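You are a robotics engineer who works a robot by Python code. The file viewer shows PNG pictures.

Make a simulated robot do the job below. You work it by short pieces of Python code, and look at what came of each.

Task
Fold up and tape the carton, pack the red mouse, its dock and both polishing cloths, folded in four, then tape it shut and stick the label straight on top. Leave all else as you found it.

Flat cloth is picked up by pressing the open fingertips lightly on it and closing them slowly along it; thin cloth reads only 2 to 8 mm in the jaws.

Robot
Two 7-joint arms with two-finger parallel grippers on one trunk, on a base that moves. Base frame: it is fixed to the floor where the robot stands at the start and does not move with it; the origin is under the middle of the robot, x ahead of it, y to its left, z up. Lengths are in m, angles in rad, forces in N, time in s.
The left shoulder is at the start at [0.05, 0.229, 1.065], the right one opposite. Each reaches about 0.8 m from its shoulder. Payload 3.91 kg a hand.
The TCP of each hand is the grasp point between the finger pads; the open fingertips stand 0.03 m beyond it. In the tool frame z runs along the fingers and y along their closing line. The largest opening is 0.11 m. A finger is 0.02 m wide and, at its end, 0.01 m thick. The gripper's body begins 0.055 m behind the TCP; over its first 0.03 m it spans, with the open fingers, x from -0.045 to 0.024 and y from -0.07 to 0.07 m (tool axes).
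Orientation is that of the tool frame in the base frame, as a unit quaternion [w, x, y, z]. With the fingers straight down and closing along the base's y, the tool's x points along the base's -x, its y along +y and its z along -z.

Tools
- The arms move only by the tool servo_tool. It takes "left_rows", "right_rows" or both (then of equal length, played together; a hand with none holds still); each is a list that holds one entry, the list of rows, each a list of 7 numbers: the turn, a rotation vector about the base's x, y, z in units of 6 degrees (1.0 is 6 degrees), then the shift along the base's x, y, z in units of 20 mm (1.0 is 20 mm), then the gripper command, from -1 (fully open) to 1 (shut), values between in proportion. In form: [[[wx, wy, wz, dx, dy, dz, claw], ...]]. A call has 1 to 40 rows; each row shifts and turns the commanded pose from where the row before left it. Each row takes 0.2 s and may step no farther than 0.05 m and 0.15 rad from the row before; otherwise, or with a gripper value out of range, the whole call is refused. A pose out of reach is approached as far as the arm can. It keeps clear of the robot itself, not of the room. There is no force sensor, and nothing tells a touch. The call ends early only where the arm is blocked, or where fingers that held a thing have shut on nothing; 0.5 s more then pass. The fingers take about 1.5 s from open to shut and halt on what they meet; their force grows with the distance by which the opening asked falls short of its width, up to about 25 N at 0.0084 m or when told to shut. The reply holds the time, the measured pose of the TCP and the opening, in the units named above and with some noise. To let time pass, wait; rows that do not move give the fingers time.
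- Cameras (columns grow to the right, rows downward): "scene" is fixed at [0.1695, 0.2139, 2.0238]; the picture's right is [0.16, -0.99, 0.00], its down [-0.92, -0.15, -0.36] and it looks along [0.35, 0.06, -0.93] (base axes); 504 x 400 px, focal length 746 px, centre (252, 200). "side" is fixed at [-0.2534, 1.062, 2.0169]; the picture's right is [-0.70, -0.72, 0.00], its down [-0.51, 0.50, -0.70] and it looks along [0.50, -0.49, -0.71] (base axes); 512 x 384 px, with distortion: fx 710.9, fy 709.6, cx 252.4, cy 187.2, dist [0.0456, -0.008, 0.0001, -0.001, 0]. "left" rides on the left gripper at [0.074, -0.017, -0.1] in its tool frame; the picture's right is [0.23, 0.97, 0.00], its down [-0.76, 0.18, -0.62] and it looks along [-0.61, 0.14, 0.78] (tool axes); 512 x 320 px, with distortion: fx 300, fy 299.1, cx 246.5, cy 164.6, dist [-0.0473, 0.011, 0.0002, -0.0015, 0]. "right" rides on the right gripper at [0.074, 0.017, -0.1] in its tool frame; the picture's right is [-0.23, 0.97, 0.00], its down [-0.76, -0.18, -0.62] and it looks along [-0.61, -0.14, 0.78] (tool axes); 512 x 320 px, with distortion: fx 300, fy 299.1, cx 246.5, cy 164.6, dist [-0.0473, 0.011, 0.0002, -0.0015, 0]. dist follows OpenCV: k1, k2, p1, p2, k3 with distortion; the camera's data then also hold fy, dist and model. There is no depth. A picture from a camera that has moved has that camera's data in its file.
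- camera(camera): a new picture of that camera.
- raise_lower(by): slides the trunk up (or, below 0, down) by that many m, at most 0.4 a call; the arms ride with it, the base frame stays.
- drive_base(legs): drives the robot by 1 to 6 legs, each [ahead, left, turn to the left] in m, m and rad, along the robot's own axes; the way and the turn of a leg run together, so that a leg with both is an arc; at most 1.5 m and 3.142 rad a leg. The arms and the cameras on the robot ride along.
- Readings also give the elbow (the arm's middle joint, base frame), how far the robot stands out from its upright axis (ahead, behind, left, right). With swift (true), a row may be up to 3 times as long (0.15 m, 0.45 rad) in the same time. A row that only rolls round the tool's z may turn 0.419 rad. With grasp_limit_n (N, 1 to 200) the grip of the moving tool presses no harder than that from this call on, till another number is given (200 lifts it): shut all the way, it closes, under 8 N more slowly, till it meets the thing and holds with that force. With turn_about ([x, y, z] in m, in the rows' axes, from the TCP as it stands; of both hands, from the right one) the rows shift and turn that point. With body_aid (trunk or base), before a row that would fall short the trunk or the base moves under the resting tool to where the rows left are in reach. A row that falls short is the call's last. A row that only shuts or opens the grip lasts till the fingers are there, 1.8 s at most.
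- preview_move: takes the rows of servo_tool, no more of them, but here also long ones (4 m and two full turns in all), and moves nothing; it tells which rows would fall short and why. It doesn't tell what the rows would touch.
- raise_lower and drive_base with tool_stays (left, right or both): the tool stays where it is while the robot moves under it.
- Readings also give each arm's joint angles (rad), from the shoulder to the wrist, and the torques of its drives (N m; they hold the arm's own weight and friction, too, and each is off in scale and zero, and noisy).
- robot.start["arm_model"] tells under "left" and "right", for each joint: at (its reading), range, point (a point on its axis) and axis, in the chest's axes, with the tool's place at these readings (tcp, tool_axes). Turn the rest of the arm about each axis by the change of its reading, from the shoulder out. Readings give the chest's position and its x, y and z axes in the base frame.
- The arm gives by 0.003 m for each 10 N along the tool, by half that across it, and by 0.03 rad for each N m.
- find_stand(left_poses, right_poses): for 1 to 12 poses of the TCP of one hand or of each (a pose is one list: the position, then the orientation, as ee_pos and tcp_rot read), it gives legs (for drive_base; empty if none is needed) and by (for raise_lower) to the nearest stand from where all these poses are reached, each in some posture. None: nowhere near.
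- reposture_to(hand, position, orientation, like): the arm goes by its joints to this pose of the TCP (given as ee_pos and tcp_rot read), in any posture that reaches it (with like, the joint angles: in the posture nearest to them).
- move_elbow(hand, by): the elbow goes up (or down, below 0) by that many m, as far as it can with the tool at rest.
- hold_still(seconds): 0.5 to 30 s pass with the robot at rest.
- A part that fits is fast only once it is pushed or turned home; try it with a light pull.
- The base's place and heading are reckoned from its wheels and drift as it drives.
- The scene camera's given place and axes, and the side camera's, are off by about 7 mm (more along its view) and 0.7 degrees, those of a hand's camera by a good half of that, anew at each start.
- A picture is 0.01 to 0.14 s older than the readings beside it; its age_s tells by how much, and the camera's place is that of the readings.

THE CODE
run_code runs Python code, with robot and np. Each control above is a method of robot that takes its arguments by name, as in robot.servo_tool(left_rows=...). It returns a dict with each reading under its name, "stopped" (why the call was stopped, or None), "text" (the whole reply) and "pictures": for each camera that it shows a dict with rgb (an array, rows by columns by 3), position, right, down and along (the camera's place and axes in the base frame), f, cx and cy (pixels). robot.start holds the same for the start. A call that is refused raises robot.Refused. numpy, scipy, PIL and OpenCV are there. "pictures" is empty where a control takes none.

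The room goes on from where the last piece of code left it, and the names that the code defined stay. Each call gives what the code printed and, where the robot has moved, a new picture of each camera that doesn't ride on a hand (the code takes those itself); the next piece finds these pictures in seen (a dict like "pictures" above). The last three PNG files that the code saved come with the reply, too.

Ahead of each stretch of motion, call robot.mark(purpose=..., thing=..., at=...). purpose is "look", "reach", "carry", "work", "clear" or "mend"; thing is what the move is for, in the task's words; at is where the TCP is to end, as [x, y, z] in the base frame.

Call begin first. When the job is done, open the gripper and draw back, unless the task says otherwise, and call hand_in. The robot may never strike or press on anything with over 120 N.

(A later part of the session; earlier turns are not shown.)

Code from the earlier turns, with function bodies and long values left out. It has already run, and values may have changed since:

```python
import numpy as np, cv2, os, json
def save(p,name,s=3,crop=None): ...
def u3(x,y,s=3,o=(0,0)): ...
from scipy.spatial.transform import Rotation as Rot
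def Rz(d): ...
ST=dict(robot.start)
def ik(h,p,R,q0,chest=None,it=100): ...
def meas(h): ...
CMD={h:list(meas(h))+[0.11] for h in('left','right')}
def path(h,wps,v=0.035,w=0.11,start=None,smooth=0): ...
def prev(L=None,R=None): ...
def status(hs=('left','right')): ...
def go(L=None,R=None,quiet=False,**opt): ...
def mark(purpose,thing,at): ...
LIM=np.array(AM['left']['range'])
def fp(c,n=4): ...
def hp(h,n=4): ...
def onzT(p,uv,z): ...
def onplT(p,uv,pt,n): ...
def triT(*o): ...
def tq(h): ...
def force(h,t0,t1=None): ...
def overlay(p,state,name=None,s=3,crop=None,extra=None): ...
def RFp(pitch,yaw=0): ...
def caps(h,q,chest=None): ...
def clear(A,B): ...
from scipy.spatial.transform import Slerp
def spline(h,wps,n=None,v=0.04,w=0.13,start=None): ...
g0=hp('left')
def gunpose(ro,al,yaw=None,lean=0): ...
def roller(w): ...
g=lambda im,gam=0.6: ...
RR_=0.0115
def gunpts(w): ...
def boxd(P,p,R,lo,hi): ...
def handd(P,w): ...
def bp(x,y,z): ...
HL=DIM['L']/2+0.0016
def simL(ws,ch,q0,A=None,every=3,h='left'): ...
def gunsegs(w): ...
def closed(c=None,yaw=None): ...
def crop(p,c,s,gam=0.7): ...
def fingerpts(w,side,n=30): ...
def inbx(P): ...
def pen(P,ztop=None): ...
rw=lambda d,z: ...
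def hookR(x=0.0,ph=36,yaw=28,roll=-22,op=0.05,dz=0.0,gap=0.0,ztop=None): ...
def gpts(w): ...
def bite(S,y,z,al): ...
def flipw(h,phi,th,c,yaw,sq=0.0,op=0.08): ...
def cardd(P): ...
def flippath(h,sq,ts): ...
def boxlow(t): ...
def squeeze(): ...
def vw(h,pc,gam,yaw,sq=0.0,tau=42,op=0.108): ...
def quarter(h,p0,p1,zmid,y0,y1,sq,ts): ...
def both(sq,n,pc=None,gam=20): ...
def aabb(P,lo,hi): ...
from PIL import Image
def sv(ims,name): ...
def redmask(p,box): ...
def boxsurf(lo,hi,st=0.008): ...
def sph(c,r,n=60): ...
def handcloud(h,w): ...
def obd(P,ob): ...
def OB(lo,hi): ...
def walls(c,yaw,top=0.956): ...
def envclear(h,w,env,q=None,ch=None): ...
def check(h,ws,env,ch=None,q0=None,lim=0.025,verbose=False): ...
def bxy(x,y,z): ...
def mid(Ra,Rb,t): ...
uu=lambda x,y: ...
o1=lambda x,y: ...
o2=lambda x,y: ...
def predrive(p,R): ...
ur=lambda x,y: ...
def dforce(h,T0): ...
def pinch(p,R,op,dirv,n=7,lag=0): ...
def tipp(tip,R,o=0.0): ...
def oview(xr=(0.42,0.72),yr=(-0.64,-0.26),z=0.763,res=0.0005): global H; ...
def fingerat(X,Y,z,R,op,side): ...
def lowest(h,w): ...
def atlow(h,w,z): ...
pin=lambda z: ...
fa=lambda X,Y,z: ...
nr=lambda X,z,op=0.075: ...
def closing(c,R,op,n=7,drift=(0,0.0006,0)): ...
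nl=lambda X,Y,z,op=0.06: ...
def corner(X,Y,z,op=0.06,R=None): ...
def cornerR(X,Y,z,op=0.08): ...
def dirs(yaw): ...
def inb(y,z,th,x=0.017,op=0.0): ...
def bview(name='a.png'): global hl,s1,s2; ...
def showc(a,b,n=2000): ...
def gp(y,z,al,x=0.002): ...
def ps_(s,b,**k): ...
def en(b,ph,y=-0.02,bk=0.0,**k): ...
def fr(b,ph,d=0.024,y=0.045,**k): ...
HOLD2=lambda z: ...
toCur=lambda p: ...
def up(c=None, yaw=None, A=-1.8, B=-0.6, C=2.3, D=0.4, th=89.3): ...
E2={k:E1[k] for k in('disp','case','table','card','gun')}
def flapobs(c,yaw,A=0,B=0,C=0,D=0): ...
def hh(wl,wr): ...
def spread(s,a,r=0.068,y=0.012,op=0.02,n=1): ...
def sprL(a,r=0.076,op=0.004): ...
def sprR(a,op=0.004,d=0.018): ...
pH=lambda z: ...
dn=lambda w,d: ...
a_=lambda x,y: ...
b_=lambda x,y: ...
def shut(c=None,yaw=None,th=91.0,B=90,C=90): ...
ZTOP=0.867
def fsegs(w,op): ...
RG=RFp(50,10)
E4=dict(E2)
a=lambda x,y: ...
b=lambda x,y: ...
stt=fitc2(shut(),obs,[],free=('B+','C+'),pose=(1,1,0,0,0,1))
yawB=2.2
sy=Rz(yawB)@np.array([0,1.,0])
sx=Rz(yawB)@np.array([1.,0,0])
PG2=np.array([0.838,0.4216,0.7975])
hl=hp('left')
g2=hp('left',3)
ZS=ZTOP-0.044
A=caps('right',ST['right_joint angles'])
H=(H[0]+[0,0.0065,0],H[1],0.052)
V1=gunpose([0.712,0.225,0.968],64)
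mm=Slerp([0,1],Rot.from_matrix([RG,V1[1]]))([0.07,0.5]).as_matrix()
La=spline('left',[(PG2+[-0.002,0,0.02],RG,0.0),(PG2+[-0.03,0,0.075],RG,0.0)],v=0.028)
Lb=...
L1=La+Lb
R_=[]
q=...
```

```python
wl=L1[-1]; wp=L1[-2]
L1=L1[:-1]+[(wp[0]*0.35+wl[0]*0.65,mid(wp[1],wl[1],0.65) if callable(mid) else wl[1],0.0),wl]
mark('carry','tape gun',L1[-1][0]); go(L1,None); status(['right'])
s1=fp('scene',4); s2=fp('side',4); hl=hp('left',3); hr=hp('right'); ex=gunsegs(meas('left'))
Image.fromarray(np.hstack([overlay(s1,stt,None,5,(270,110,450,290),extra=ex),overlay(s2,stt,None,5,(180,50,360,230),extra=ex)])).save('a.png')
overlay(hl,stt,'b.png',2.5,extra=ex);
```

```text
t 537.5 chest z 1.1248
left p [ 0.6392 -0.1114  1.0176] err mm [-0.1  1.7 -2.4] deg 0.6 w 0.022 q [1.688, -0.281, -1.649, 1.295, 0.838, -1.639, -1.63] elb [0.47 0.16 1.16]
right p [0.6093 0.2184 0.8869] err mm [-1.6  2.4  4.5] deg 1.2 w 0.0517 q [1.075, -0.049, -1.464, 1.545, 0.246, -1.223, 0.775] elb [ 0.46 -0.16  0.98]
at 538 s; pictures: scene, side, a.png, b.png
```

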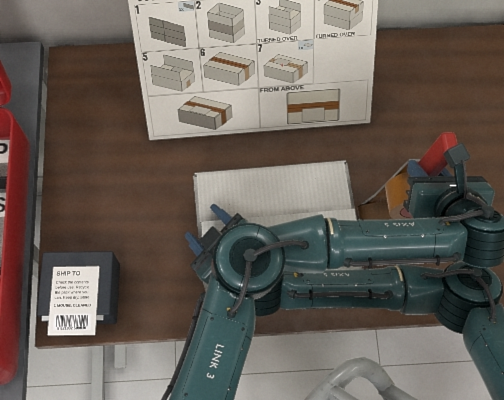

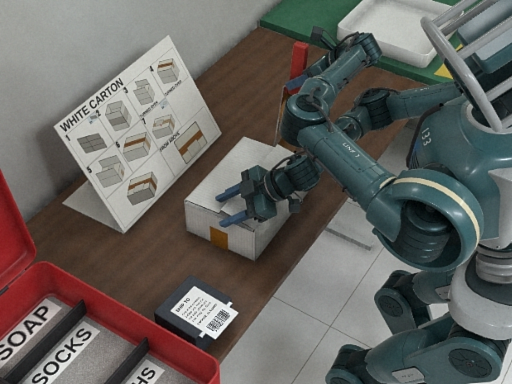

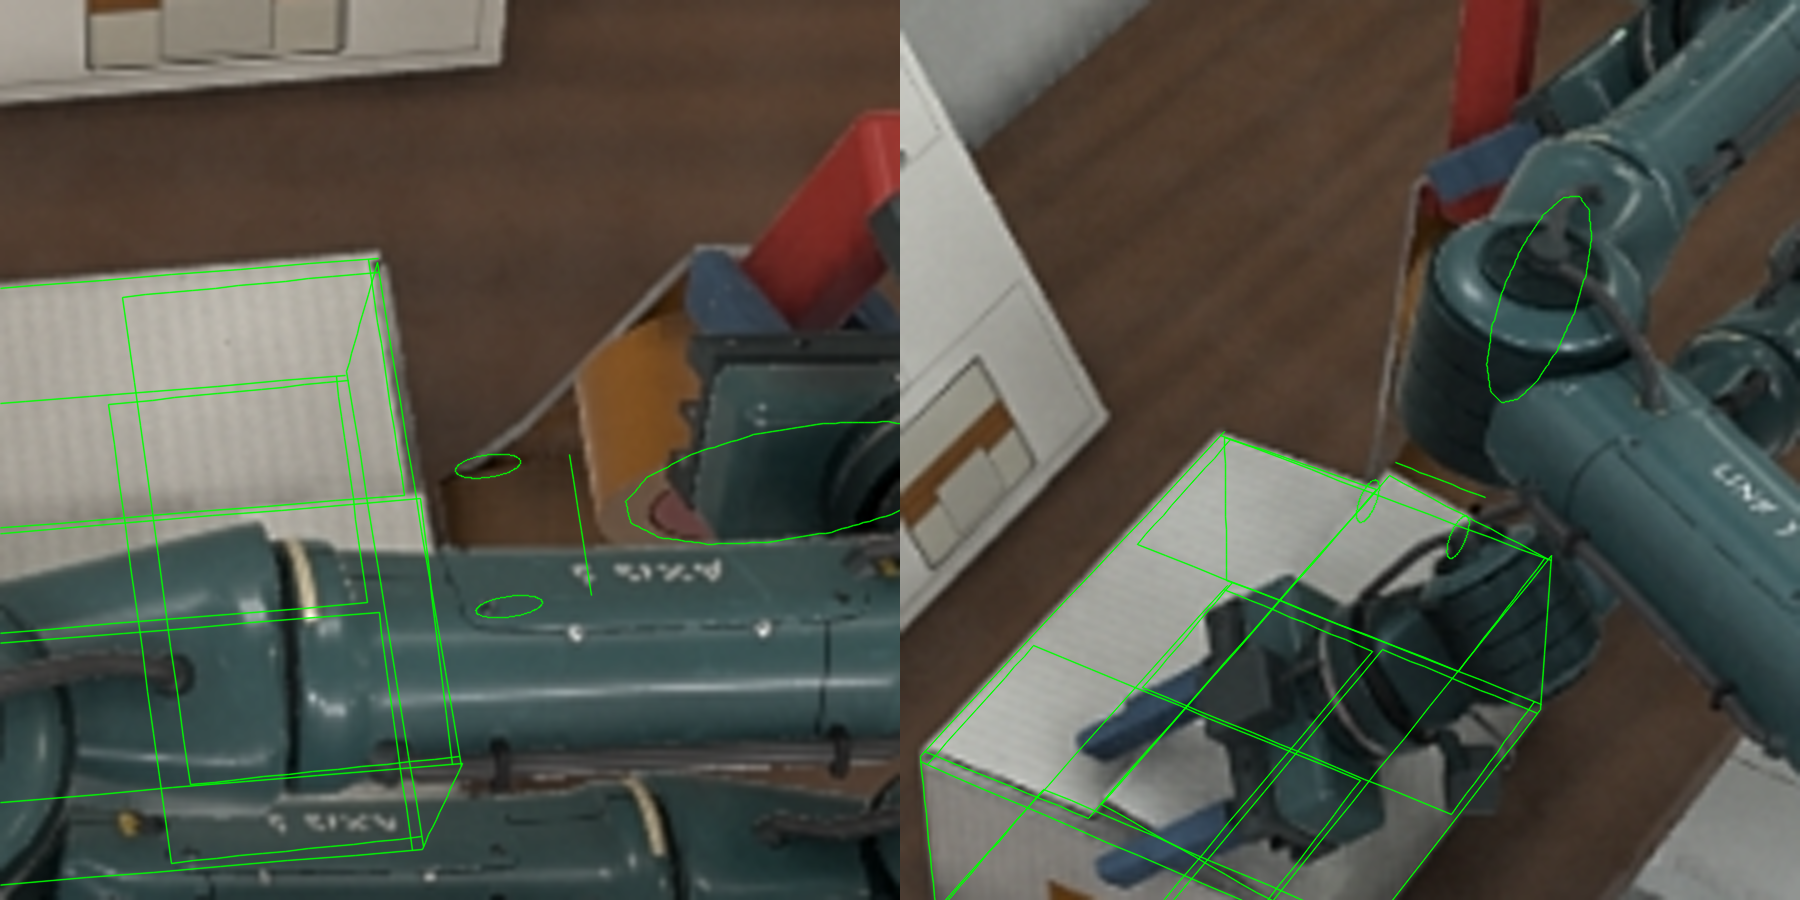

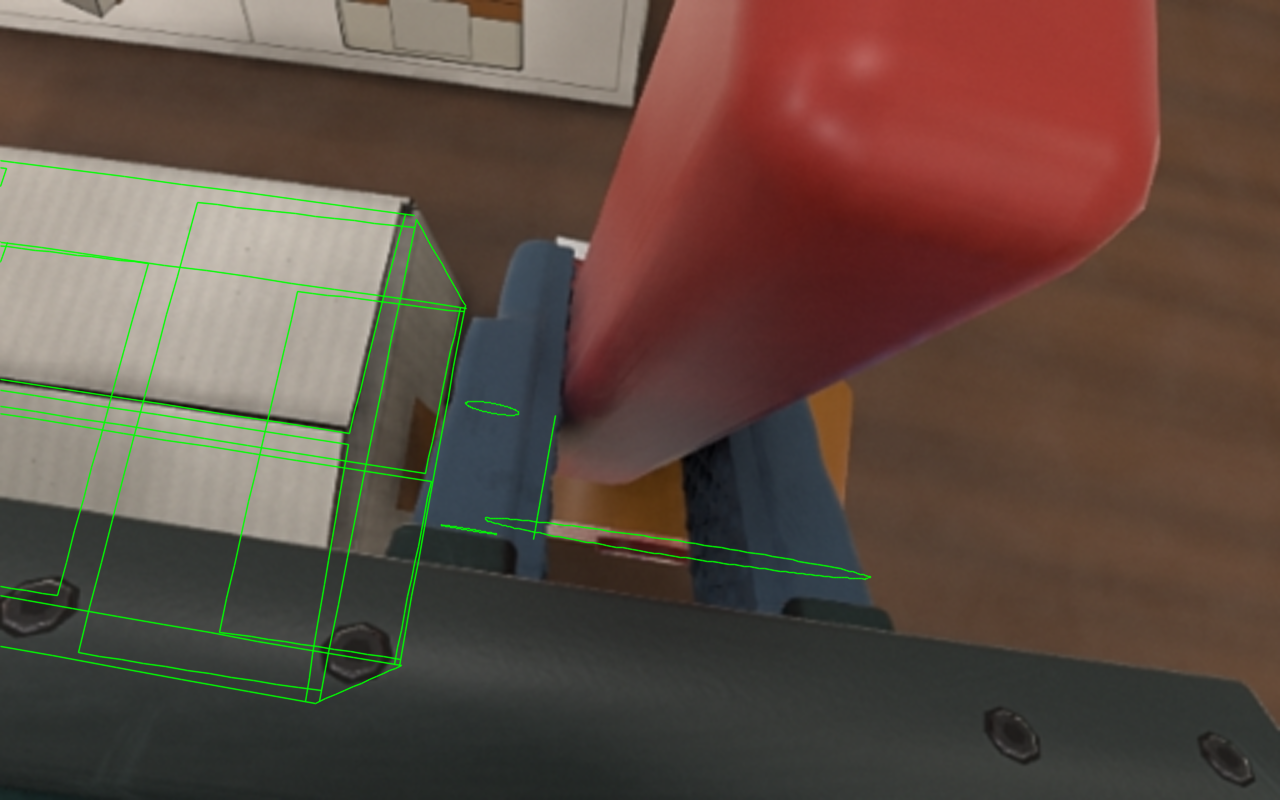

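```python
U25=lambda x,y:u3(x,y,2.5,(0,0))
for nm,uv,z in(('far flap tip corner',(348,425),0.870),('near flap tip corner',(343,433),0.878),('far hinge corner',(402,198),0.867),('seam left',(5,380),0.872)):
    print(nm,np.round(inbx(onzT(hl,U25(*uv),z)),4))
for uv in((417,398),(399,509)): print('tail corner',np.round(inbx(onplT(hl,U25(*uv),bp(0,-HL,0.8),sy)),4))
print('roller model',np.round(inbx(roller(meas('left'))),4))
a=lambda x,y:u3(x,y,5,(270,110)); b=lambda x,y:u3(x-900,y,5,(180,50))
print('far-right corner (scene+hand)',triT((hl,U25(402,198)),(s1,a(375,252))),'(scene+side)',triT((s2,b(1220,434)),(s1,a(375,252))))
print('tape far edge on roller',inbx(onzT(s1,a(443,480),0.821)))
print(tq('left'),tq('right'))
```

```text
far flap tip corner [ 0.0046 -0.1247  0.87  ]
near flap tip corner [ 0.0004 -0.1267  0.878 ]
far hinge corner [ 0.0959 -0.1238  0.867 ]
seam left [0.0014 0.0044 0.872 ]
tail corner [ 0.0272 -0.1323  0.8211]
tail corner [-0.02   -0.1323  0.8134]
roller model [ 0.0022 -0.1643  0.82  ]
far-right corner (scene+hand) (array([ 0.7298, -0.0099,  0.8745]), array([0.0018, 0.0018])) (scene+side) (array([ 0.7328, -0.0119,  0.8618]), array([0.0006, 0.0006]))
tape far edge on roller [ 0.0236 -0.148   0.821 ]
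[15.28  0.    7.64 -0.7  -1.25 -0.38  0.01] [ 7.88 -1.16  4.71  1.43  0.   -0.29 -0.01]
at 538 s; pictures: none, as the robot has not moved
```

```python
X0=0.0045
t0=tq('left'); tr0=tq('right'); m0=inbx(roller(meas('left')))-inbx(roller(CMD['left']))
YW=-HL-RR_+0.003
mark('work','tape',gp(YW,ZS,110,X0)[0])
go(path('left',[gp(YW-0.010,ZS,110,X0)+(2,),gp(YW,ZS,110,X0)+(2,)]),None); status(['right'])
print('F left',np.round(force('left',t0),1),'right',np.round(force('right',tr0),1),'roller lag',np.round(inbx(roller(meas('left')))-inbx(roller(CMD['left']))-m0,4))
s1=fp('scene',4); s2=fp('side',4); hl=hp('left',3); ex=gunsegs(meas('left'))
Image.fromarray(np.hstack([overlay(s1,stt,None,5,(180,130,420,290),extra=ex)])).save('a.png')
overlay(hl,stt,'b.png',2.5);
```

```text
t 538.8 chest z 1.1248
left p [ 0.6406 -0.0914  1.018 ] err mm [-0.3 -1.5 -2. ] deg 2.1 w 0.0221 q [1.686, -0.197, -1.642, 1.398, 0.827, -1.639, -1.599] elb [0.48 0.19 1.16]
right p [0.6094 0.2183 0.8869] err mm [-1.5  2.2  4.5] deg 1.2 w 0.0517 q [1.073, -0.051, -1.464, 1.543, 0.246, -1.222, 0.775] elb [ 0.46 -0.16  0.98]
F left [ 3.1 -7.3 -1.1] right [ 1.1  1.8 -1.1] roller lag [ 0.0004 -0.0082 -0.0011]
at 539 s; pictures: scene, side, a.png, b.png
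```

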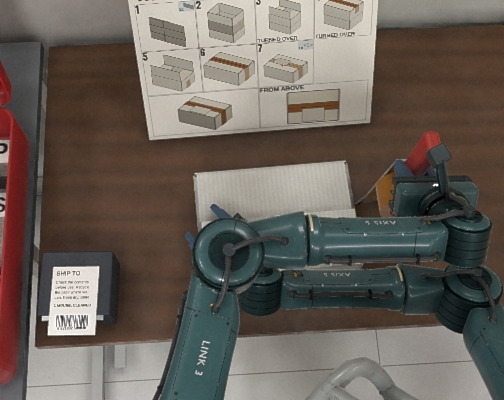

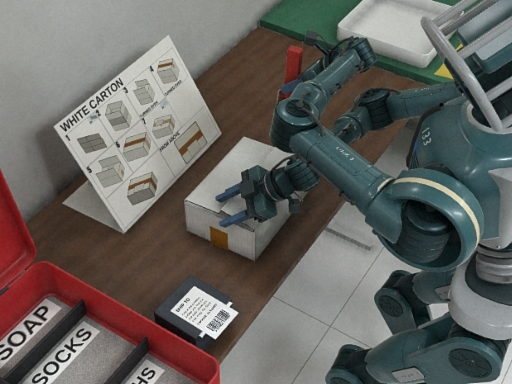

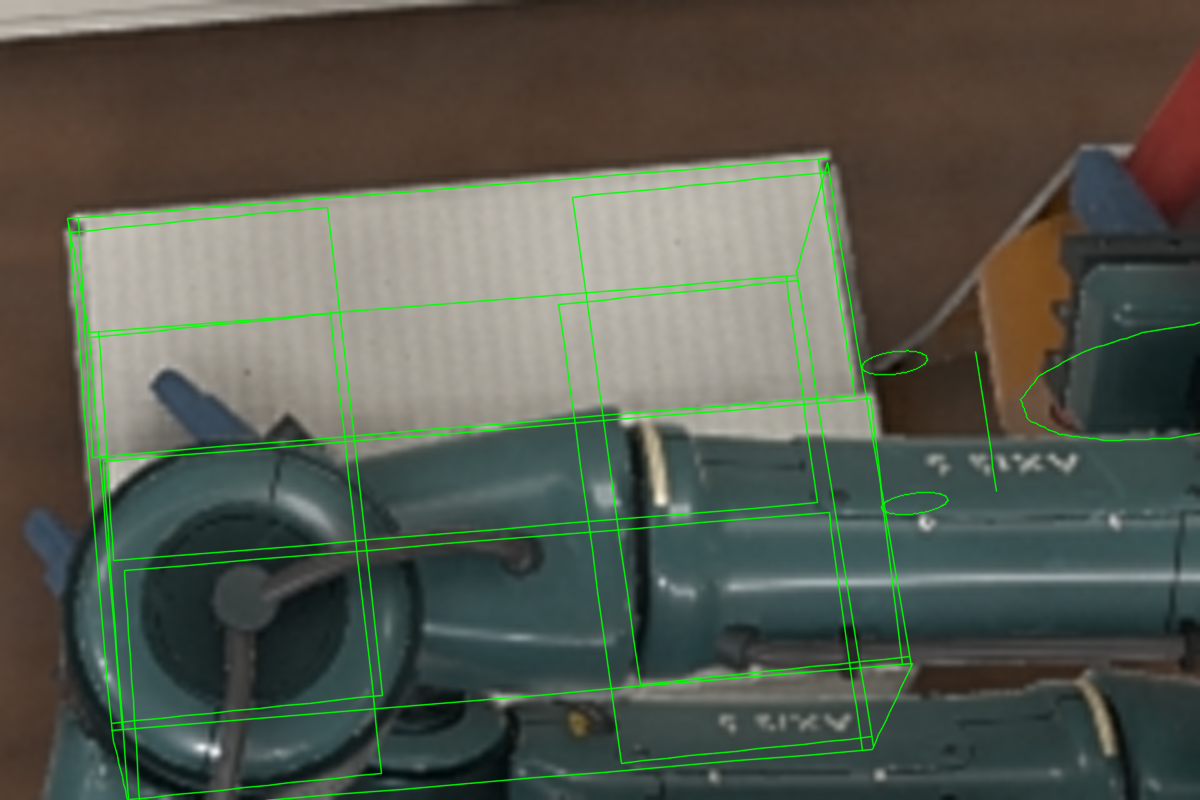

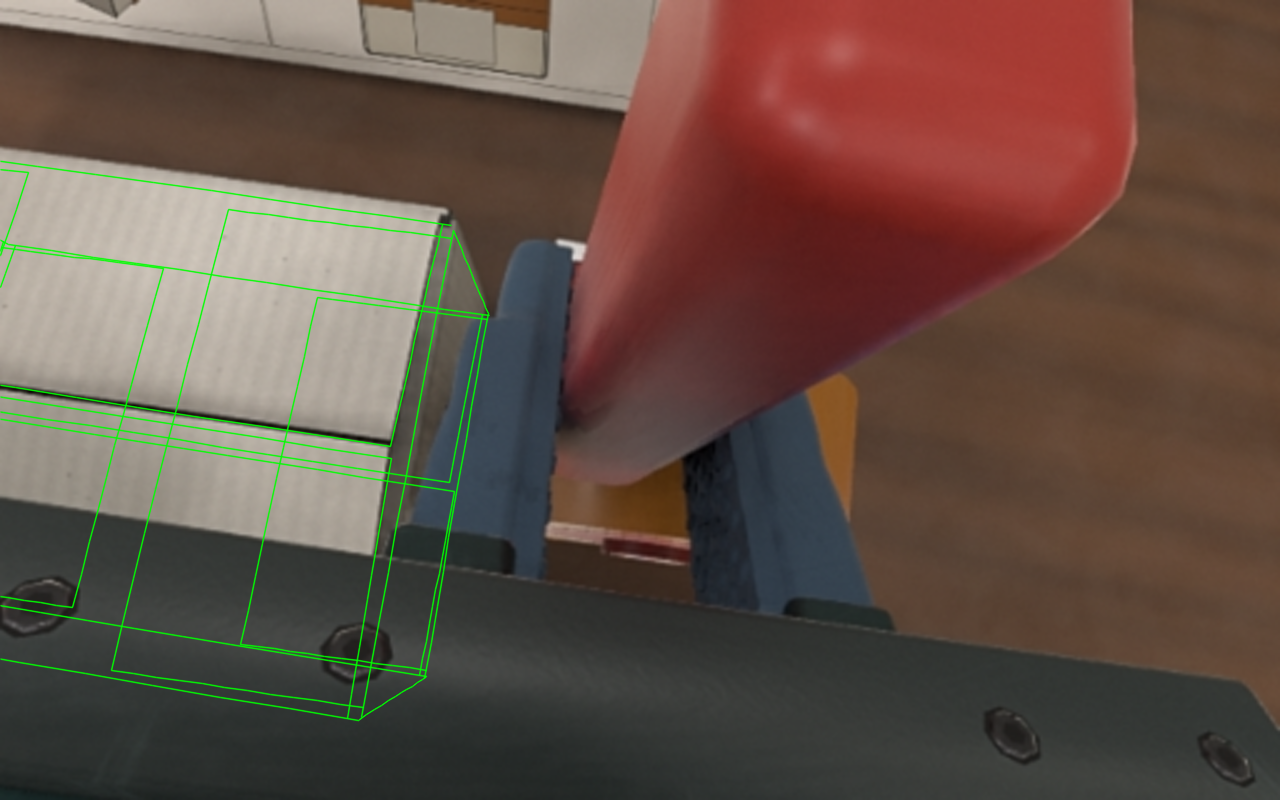

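```python
YC=-HL-RR_-0.007; T=ZTOP
L1=path('left',[gp(YC+0.009,T-0.029,110,X0)+(2,),gp(YC+0.008,T-0.0105,110,X0)+(2,),gp(YC+0.0035,T+0.0025,110,X0)+(2,),gp(YC+0.003,T+0.025,108,X0)+(3,)])
mark('work','tape',L1[-1][0]); go(L1,None); status(['right'])
print('F left',np.round(force('left',t0),1),'roller lag',np.round(inbx(roller(meas('left')))-inbx(roller(CMD['left']))-m0,4))
s1=fp('scene',6); s2=fp('side',6); hl=hp('left',4); ex=gunsegs(meas('left'))
Image.fromarray(np.hstack([crop(s1,(320,150,420,250),8),crop(s2,(230,100,330,200),8)])).save('a.png')
save(g(hl['rgb'],0.7),'b.png',2.5);
```

```text
t 541.1 chest z 1.1248
left p [ 0.6409 -0.0886  1.0885] err mm [-0.   1.4 -2.5] deg 0.6 w 0.022 q [1.796, -0.197, -1.532, 1.358, 0.904, -1.703, -1.705] elb [0.47 0.19 1.19]
right p [0.6093 0.2185 0.8869] err mm [-1.6  2.5  4.5] deg 1.2 w 0.0517 q [1.075, -0.049, -1.464, 1.545, 0.246, -1.223, 0.775] elb [ 0.46 -0.16  0.98]
F left [-1.5  0.5  0.3] roller lag [0.0008 0.0037 0.001 ]
at 541 s; pictures: scene, side, a.png, b.png
```

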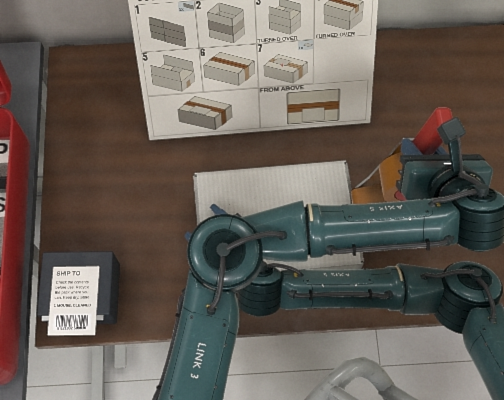

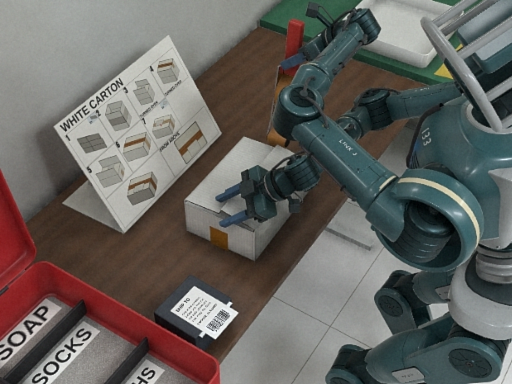

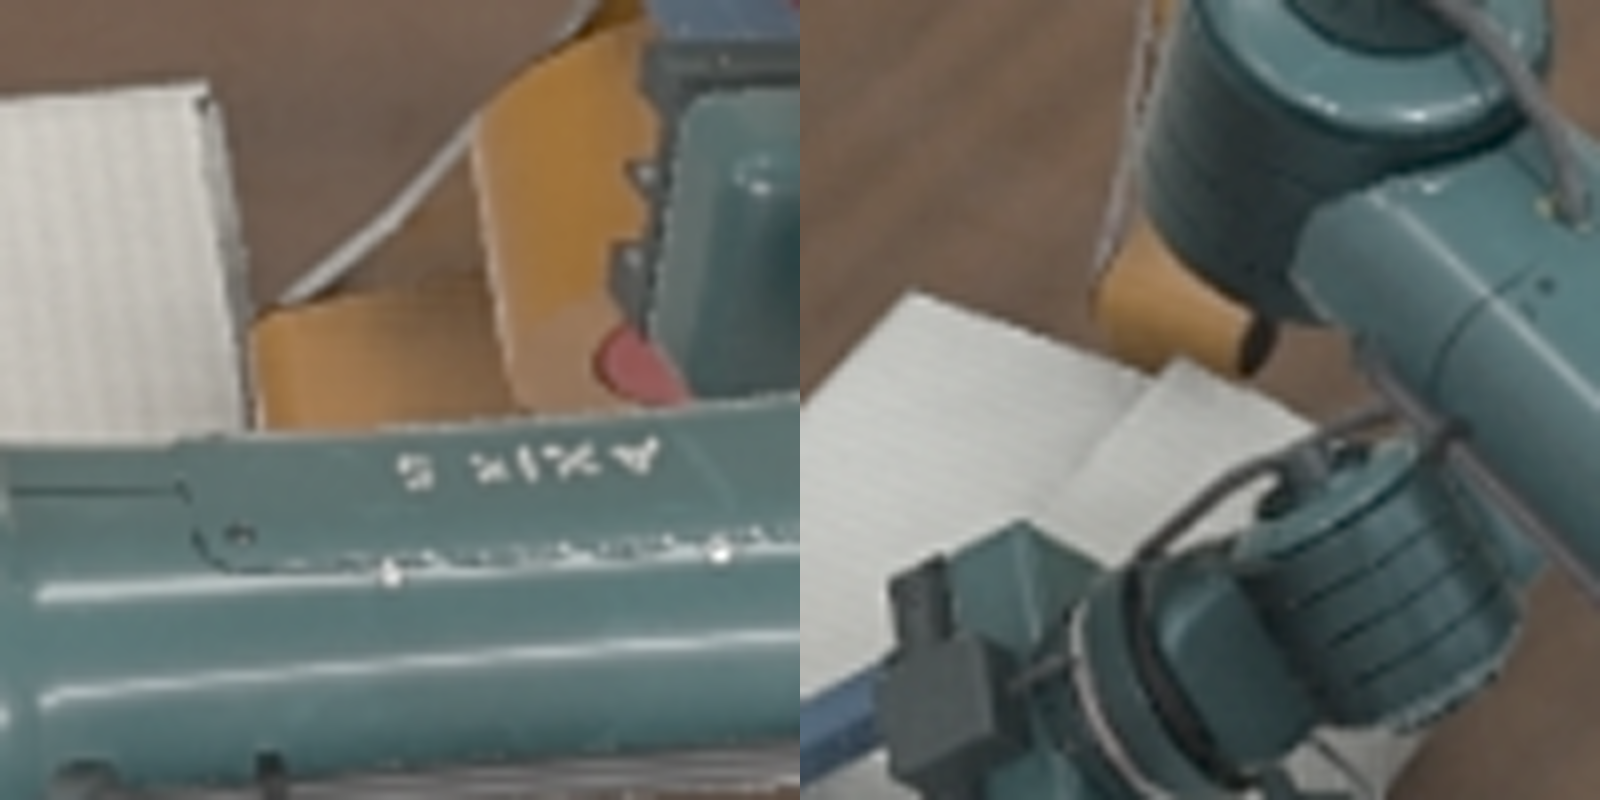

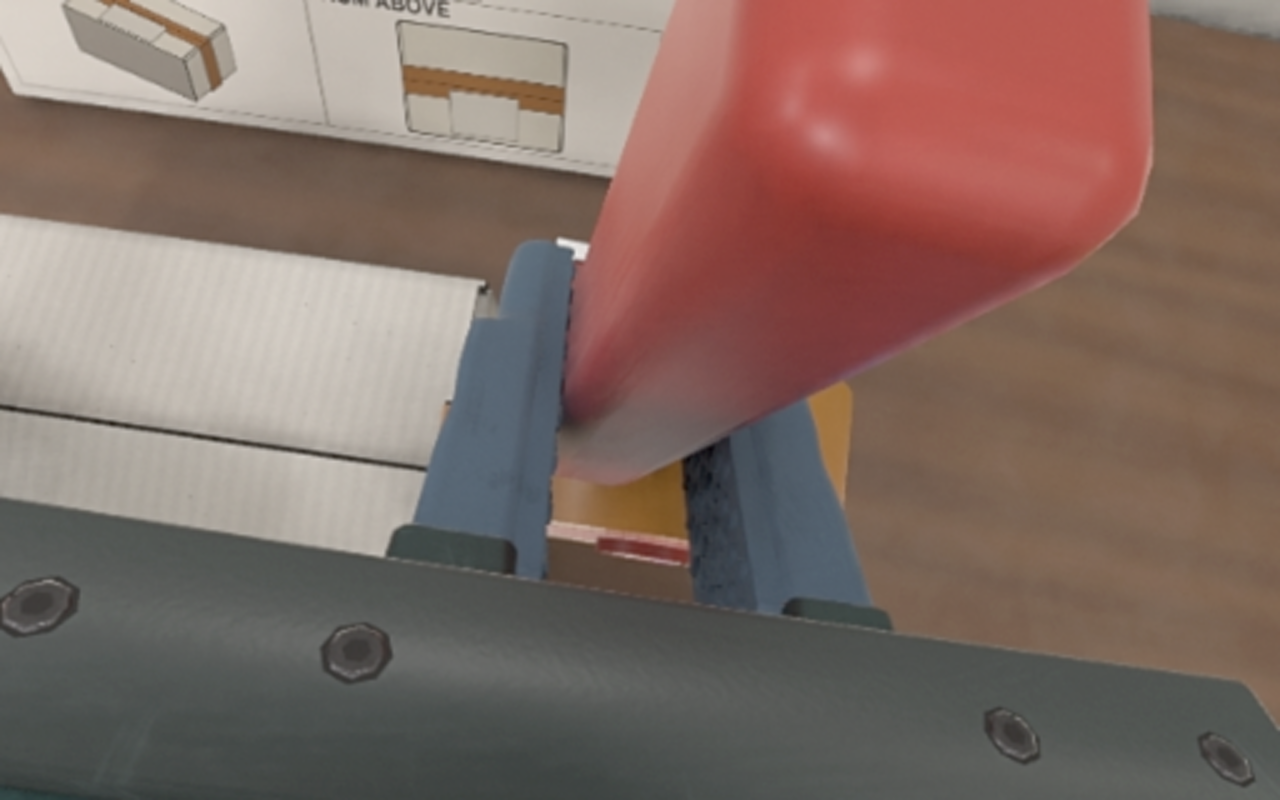

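```python
s2=fp('side',16); s1=fp('scene',16)
w=meas('left'); ex=gunsegs(w)
im=crop(s2,(260,125,300,165),20,0.6)
im2=overlay(s2,stt,None,20,(260,125,300,165),extra=ex)
Image.fromarray(np.hstack([im,im2])).save('a.png')
im=crop(s1,(340,175,400,275),9,0.6); Image.fromarray(im).save('b.png')
```

```text
at 541 s; pictures: a.png, b.png
```

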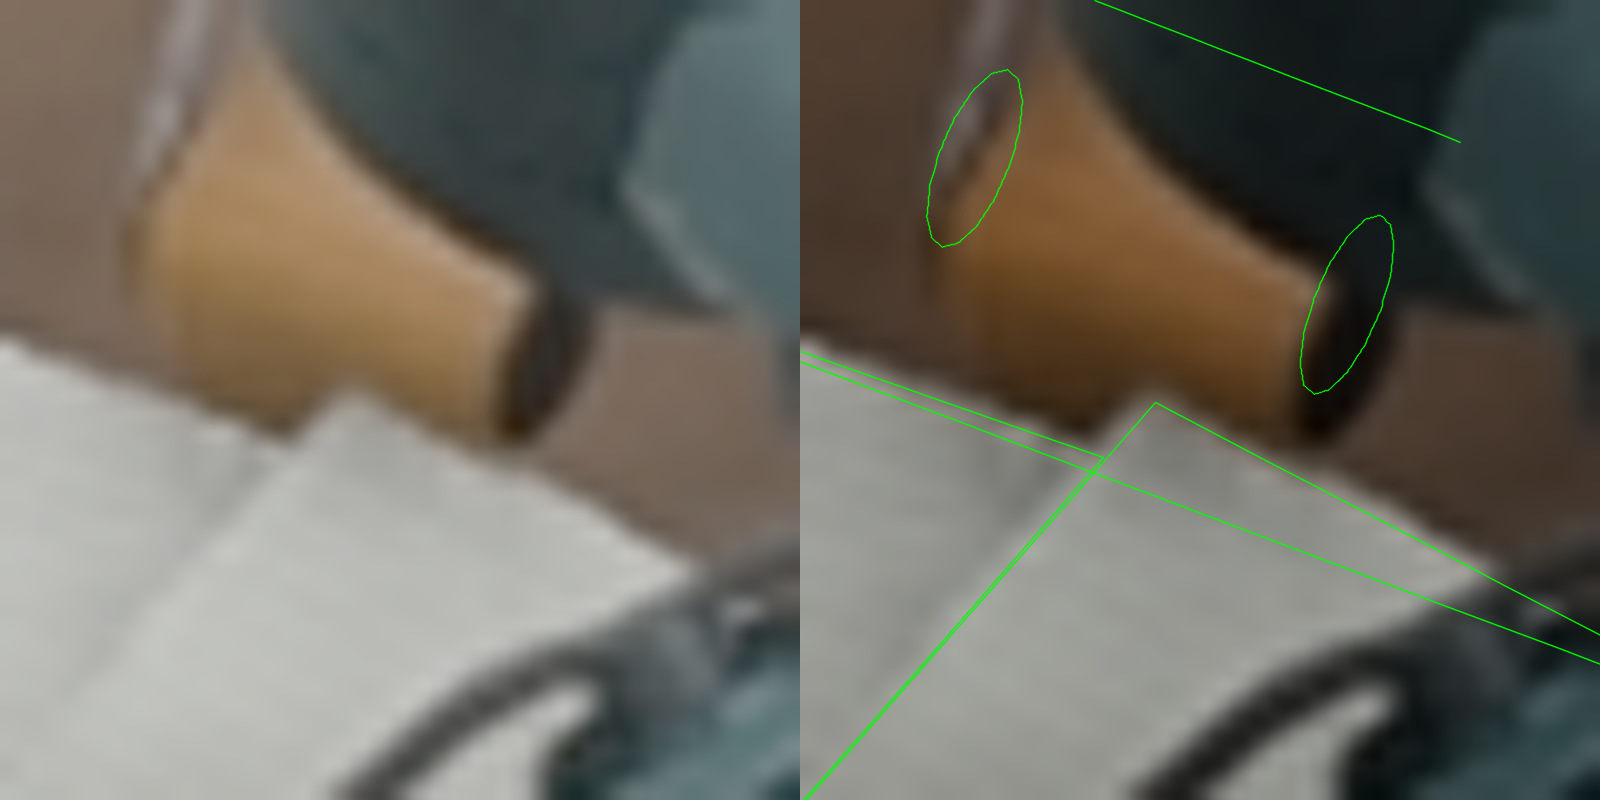

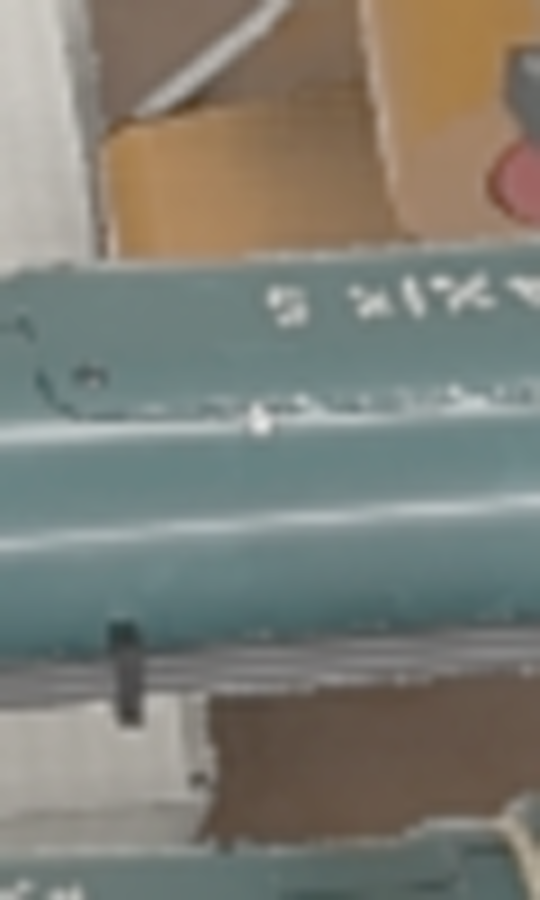

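```python
DY=-0.006
L1=path('left',[gp(-0.131+DY,T+0.0255,103,X0)+(2,),gp(-0.122+DY,T+0.021,99,X0)+(1,),gp(-0.121+DY,T+0.0135,97,X0)+(1,),gp(-0.121+DY,T+0.0085,97,X0)+(2,)])
L2=path('left',[gp(-0.015,T+0.008,88,0.0035)+(9,)],start=L1[-1])
H=meas('right'); H=(H[0]+[0,0.0065,0],H[1],0.052); A=caps('right',ST['right_joint angles'])
print([round(handd(gunpts(w),H),3) for w in L2]); simL(L1+L2,None,ST['left_joint angles'],A,every=3); prev(L1+L2,None)
t0=tq('left')
mark('work','tape',L2[-1][0]); go(L1+L2,None); status(['right'])
print('F left',np.round(force('left',t0),1),'roller',np.round(inbx(roller(meas('left'))),4))
s1=fp('scene',6); s2=fp('side',6); hl=hp('left',4); hr=hp('right',3)
Image.fromarray(np.hstack([crop(s1,(180,120,400,320),4,0.8),crop(s2,(160,80,360,280),4,0.8)])).save('a.png')
Image.fromarray(np.vstack([overlay(hl,None,None,2),overlay(hr,None,None,2)[::-1,::-1]])).save('b.png')
```

```text
[np.float64(0.125), np.float64(0.111), np.float64(0.099), np.float64(0.086), np.float64(0.075), np.float64(0.064), np.float64(0.053), np.float64(0.043), np.float64(0.033)]
0 [ 0.64  -0.076  1.093] [ 1.79 -0.14 -1.51  1.43  0.9  -1.7  -1.67] m 0.27 e 0.0000 [0.47 0.21 1.19] (np.float64(0.094), 'wrist', 'upper')
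3 [ 0.639 -0.03   1.086] [ 1.74  0.07 -1.47  1.67  0.87 -1.65 -1.56] m 0.36 e 0.0000 [0.48 0.27 1.18] (np.float64(0.091), 'fore', 'motor')
6 [ 0.638 -0.014  1.081] [ 1.72  0.13 -1.47  1.73  0.86 -1.64 -1.54] m 0.37 e 0.0000 [0.48 0.29 1.17] (np.float64(0.085), 'fore', 'motor')
9 [0.636 0.034 1.081] [ 1.7   0.3  -1.45  1.89  0.86 -1.61 -1.53] m 0.40 e 0.0000 [0.47 0.34 1.17] (np.float64(0.079), 'fore', 'motor')
12 [0.634 0.082 1.081] [ 1.67  0.48 -1.42  2.01  0.86 -1.55 -1.54] m 0.46 e 0.0000 [0.46 0.39 1.16] (np.float64(0.071), 'wrist', 'body')
14 [0.632 0.114 1.081] [ 1.65  0.6  -1.4   2.08  0.87 -1.5  -1.57] m 0.43 e 0.0000 [0.44 0.43 1.15] (np.float64(0.063), 'wrist', 'motor')
every row is in reach
t 544.6 chest z 1.125
left p [0.6307 0.1143 1.0848] err mm [-1.4  0.3  3.7] deg 0.9 w 0.022 q [1.655, 0.609, -1.393, 2.086, 0.873, -1.492, -1.559] elb [0.44 0.43 1.15]
right p [0.6094 0.2184 0.8854] err mm [-1.5  2.3  3. ] deg 0.9 w 0.0493 q [1.073, -0.049, -1.464, 1.539, 0.255, -1.216, 0.77] elb [ 0.46 -0.16  0.98]
F left [2.  1.3 9.8] roller [ 0.0043 -0.0169  0.879 ]
at 545 s; pictures: scene, side, a.png, b.png
```

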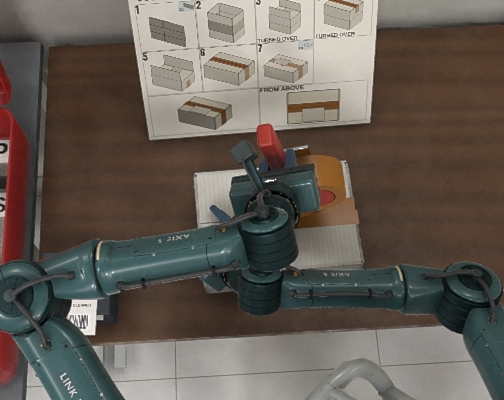

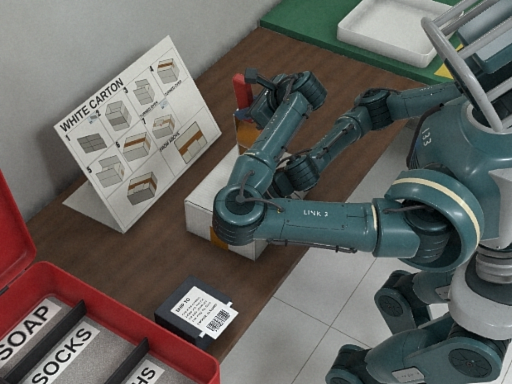

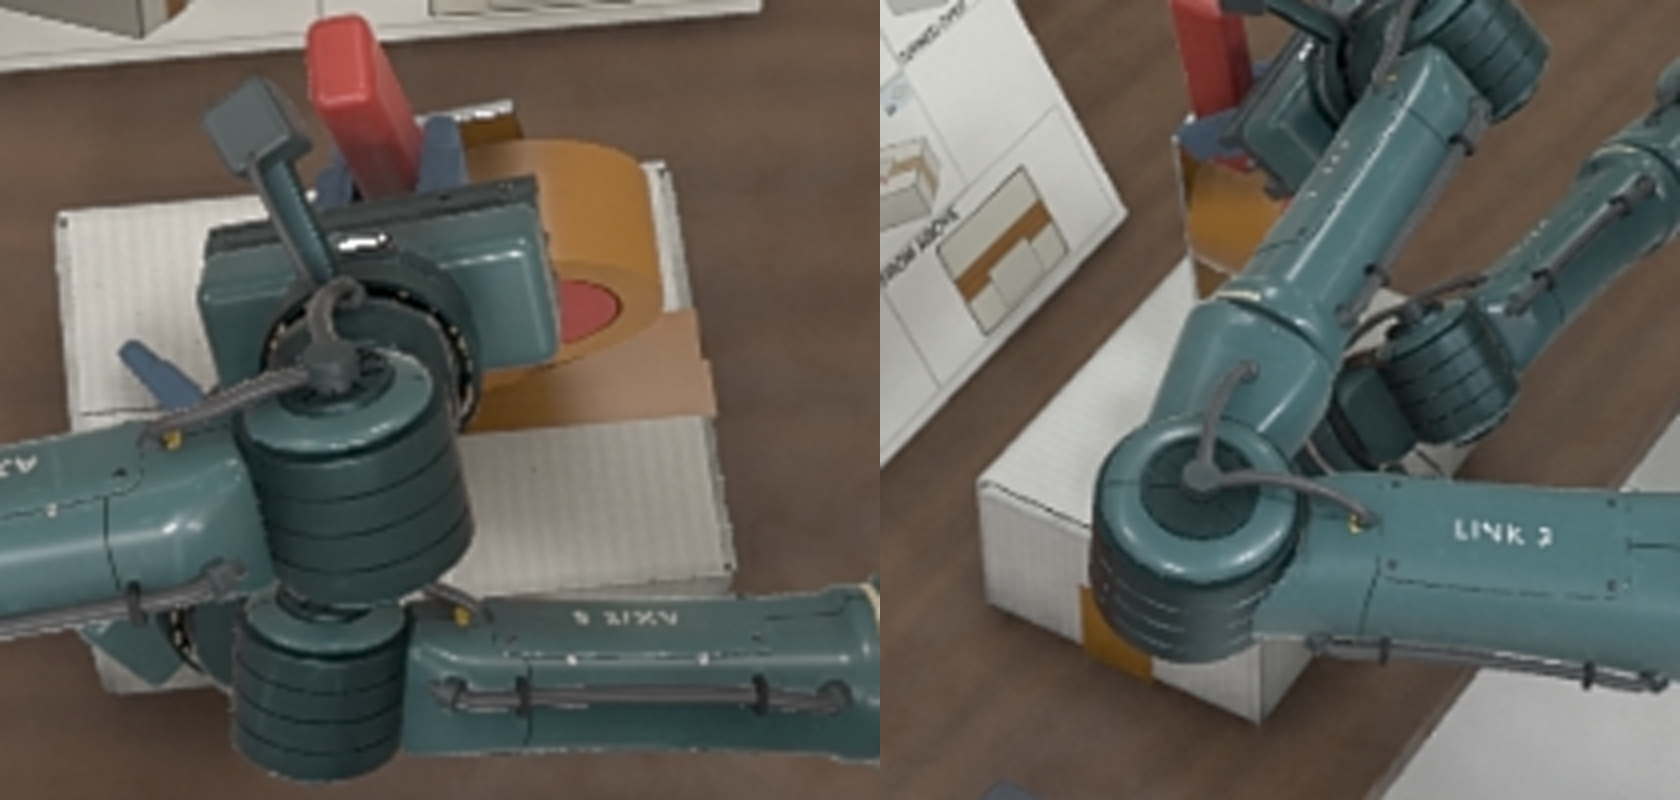

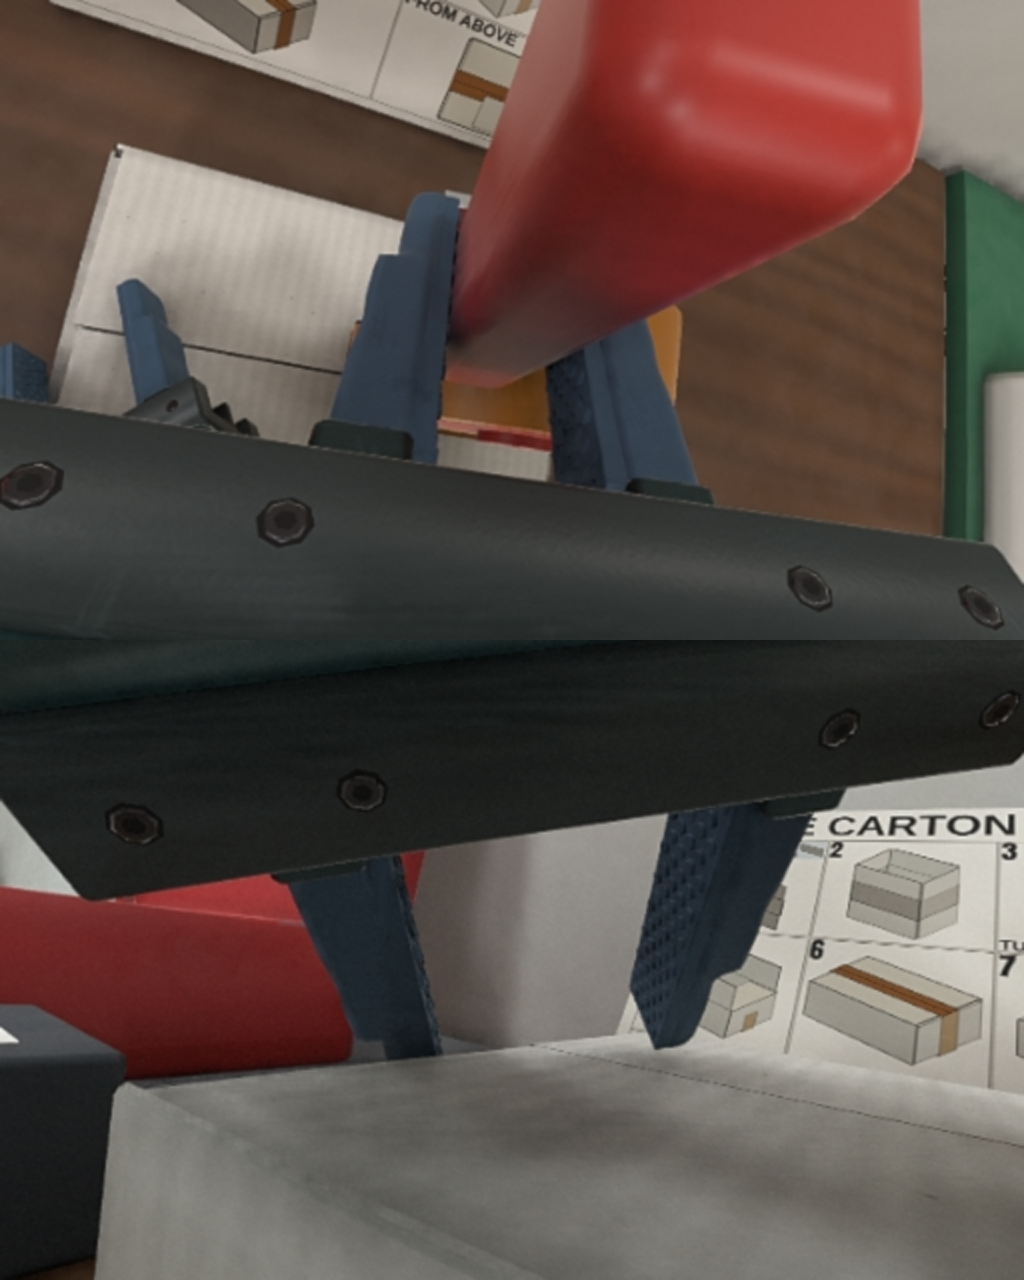

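```python
HR=hookR(0.0,roll=-28,dz=-0.003,gap=0.006); print(HR[0],'pen',pen(fingerpts(HR,1)),pen(fingerpts(HR,-1)),'lowest',inbx(fingerpts(HR,-1))[:,2].min())
Lf=inbx(fingerpts(HR,1)); print('left tip on top at',Lf[np.argmin(Lf[:,2])])
c=CMD['right']
r1=(c[0]-0.03*sx+[0,0,0.016]+0.003*sy,Rz(yawB)@RFp(37,28)@Rz(-12),0.05); r2=(c[0]-0.07*sx-0.01*sy+[0,0,0.028],Rz(yawB)@RFp(36,28),0.05)
r3=(HR[0]-0.06*sx+0.05*sy+[0,0,0.025],Rz(yawB)@RFp(36,28)@Rz(6),0.05); r4=(HR[0]-0.015*sx-0.012*sy+[0,0,0.014],Rz(yawB)@RFp(36,28)@Rz(22),0.05)
R1=spline('right',[r1,r2,r3,r4,HR],v=0.028)
L1=[tuple(CMD['left'])]*4+path('left',[gp(0.116,T+0.007,72,0.0025)+(len(R1)-4,)])
off=np.array([-0.0015,0.0065,0])
print(len(R1),[round(float(handd(gunpts(l),(r[0]+off,r[1],r[2]))),3) for l,r in zip(L1,R1)],[round(float(max(pen(fingerpts(r,1)+off),pen(fingerpts(r,-1)+off))),3) for r in R1])
E4k=list(E4.keys()) if isinstance(E4,dict) else None; print(E4k)
Qr=check('right',R1,E4,lim=0.04); Ql=check('left',L1,E2,lim=0.06)
print([round(float(clear(caps('right',a),caps('left',b))[0]),3) for a,b in zip(Qr,Ql)])
prev(L1,R1)
```

```text
[ 0.6206 -0.0159  0.8793] pen 0.0030000000000000027 -0.006000000000000033 lowest 0.841211371639827
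left tip on top at [-0.0085 -0.0928  0.864 ]
13 [0.043, 0.053, 0.062, 0.058, 0.036, 0.025, 0.032, 0.049, 0.069, 0.091, 0.121, 0.141, 0.147] [-0.005, -0.012, -0.018, -0.017, -0.016, -0.015, -0.013, -0.011, -0.009, -0.005, -0.003, -0.009, 0.003]
['disp', 'case', 'table', 'card', 'gun', 'box']
right 13 rows; margin 0.28 err 0.0000 end q [ 0.75  0.65 -1.1   2.06  0.34 -1.05  1.29] elb [ 0.37 -0.36  0.94] {'box': (-0.003, 'fing', 12)}
left 13 rows; margin 0.30 err 0.0000 end q [ 1.48  1.32 -1.29  2.18  1.14 -0.91 -1.88] elb [0.27 0.56 1.12] {}
[0.067, 0.078, 0.087, 0.087, 0.088, 0.1, 0.127, 0.151, 0.181, 0.206, 0.236, 0.264, 0.273]
every row is in reach
at 545 s; pictures: scene, side
```

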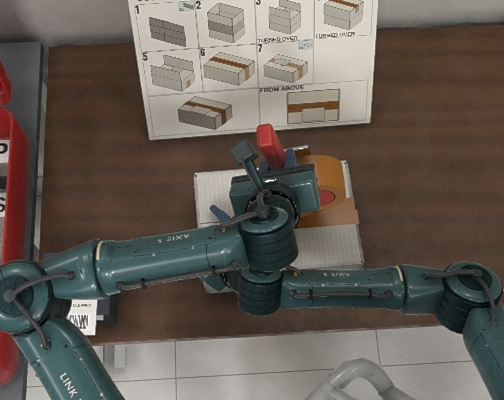

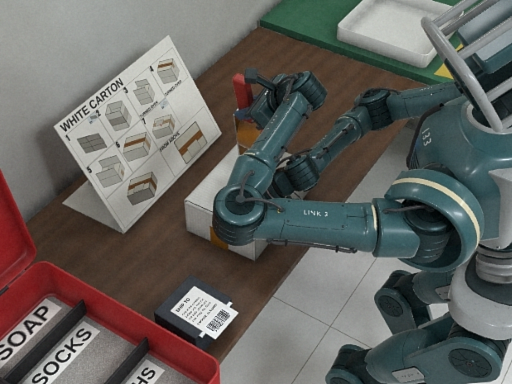

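```python
r3=(HR[0]-0.06*sx+0.045*sy+[0,0,0.03],Rz(yawB)@RFp(36,28)@Rz(6),0.05); r4=(HR[0]-0.015*sx-0.016*sy+[0,0,0.019],Rz(yawB)@RFp(36,28)@Rz(21),0.05)
R1=spline('right',[r1,r2,r3,r4,HR],v=0.026)
L1=[tuple(CMD['left'])]*4+path('left',[gp(0.116,T+0.007,72,0.0025)+(len(R1)-4,)])
print(len(R1),[round(float(handd(gunpts(l),(r[0]+off,r[1],r[2]))),3) for l,r in zip(L1,R1)],[round(float(max(pen(fingerpts(r,1)+off),pen(fingerpts(r,-1)+off))),3) for r in R1])
mark('work','tape',L1[-1][0]); go(L1,R1)
print('roller',np.round(inbx(roller(meas('left'))),4))
s1=fp('scene',6); s2=fp('side',6); hl=hp('left',4); hr=hp('right',3)
Image.fromarray(np.hstack([crop(s1,(170,125,390,305),5,0.9),crop(s2,(160,105,320,285),5,0.9)])).save('a.png')
Image.fromarray(np.vstack([overlay(hl,None,None,2),overlay(hr,None,None,2)[::-1,::-1]])).save('b.png')
```

```text
14 [0.043, 0.052, 0.062, 0.058, 0.041, 0.025, 0.027, 0.044, 0.06, 0.077, 0.1, 0.129, 0.145, 0.147] [-0.005, -0.011, -0.018, -0.017, -0.017, -0.016, -0.016, -0.015, -0.014, -0.013, -0.009, -0.01, -0.013, 0.003]
t 547.8 chest z 1.126
left p [0.6227 0.3007 1.0703] err mm [-1.2 -0.3  2.5] deg 0.9 w 0.022 q [1.461, 1.335, -1.269, 2.187, 1.138, -0.899, -1.881] elb [0.26 0.56 1.12]
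right p [ 0.6203 -0.0166  0.8816] err mm [-0.3 -0.7  2.3] deg 0.7 w 0.0493 q [0.74, 0.646, -1.098, 2.066, 0.323, -1.049, 1.288] elb [ 0.37 -0.37  0.94]
roller [0.0022 0.1129 0.8776]
at 548 s; pictures: scene, side, a.png, b.png
```

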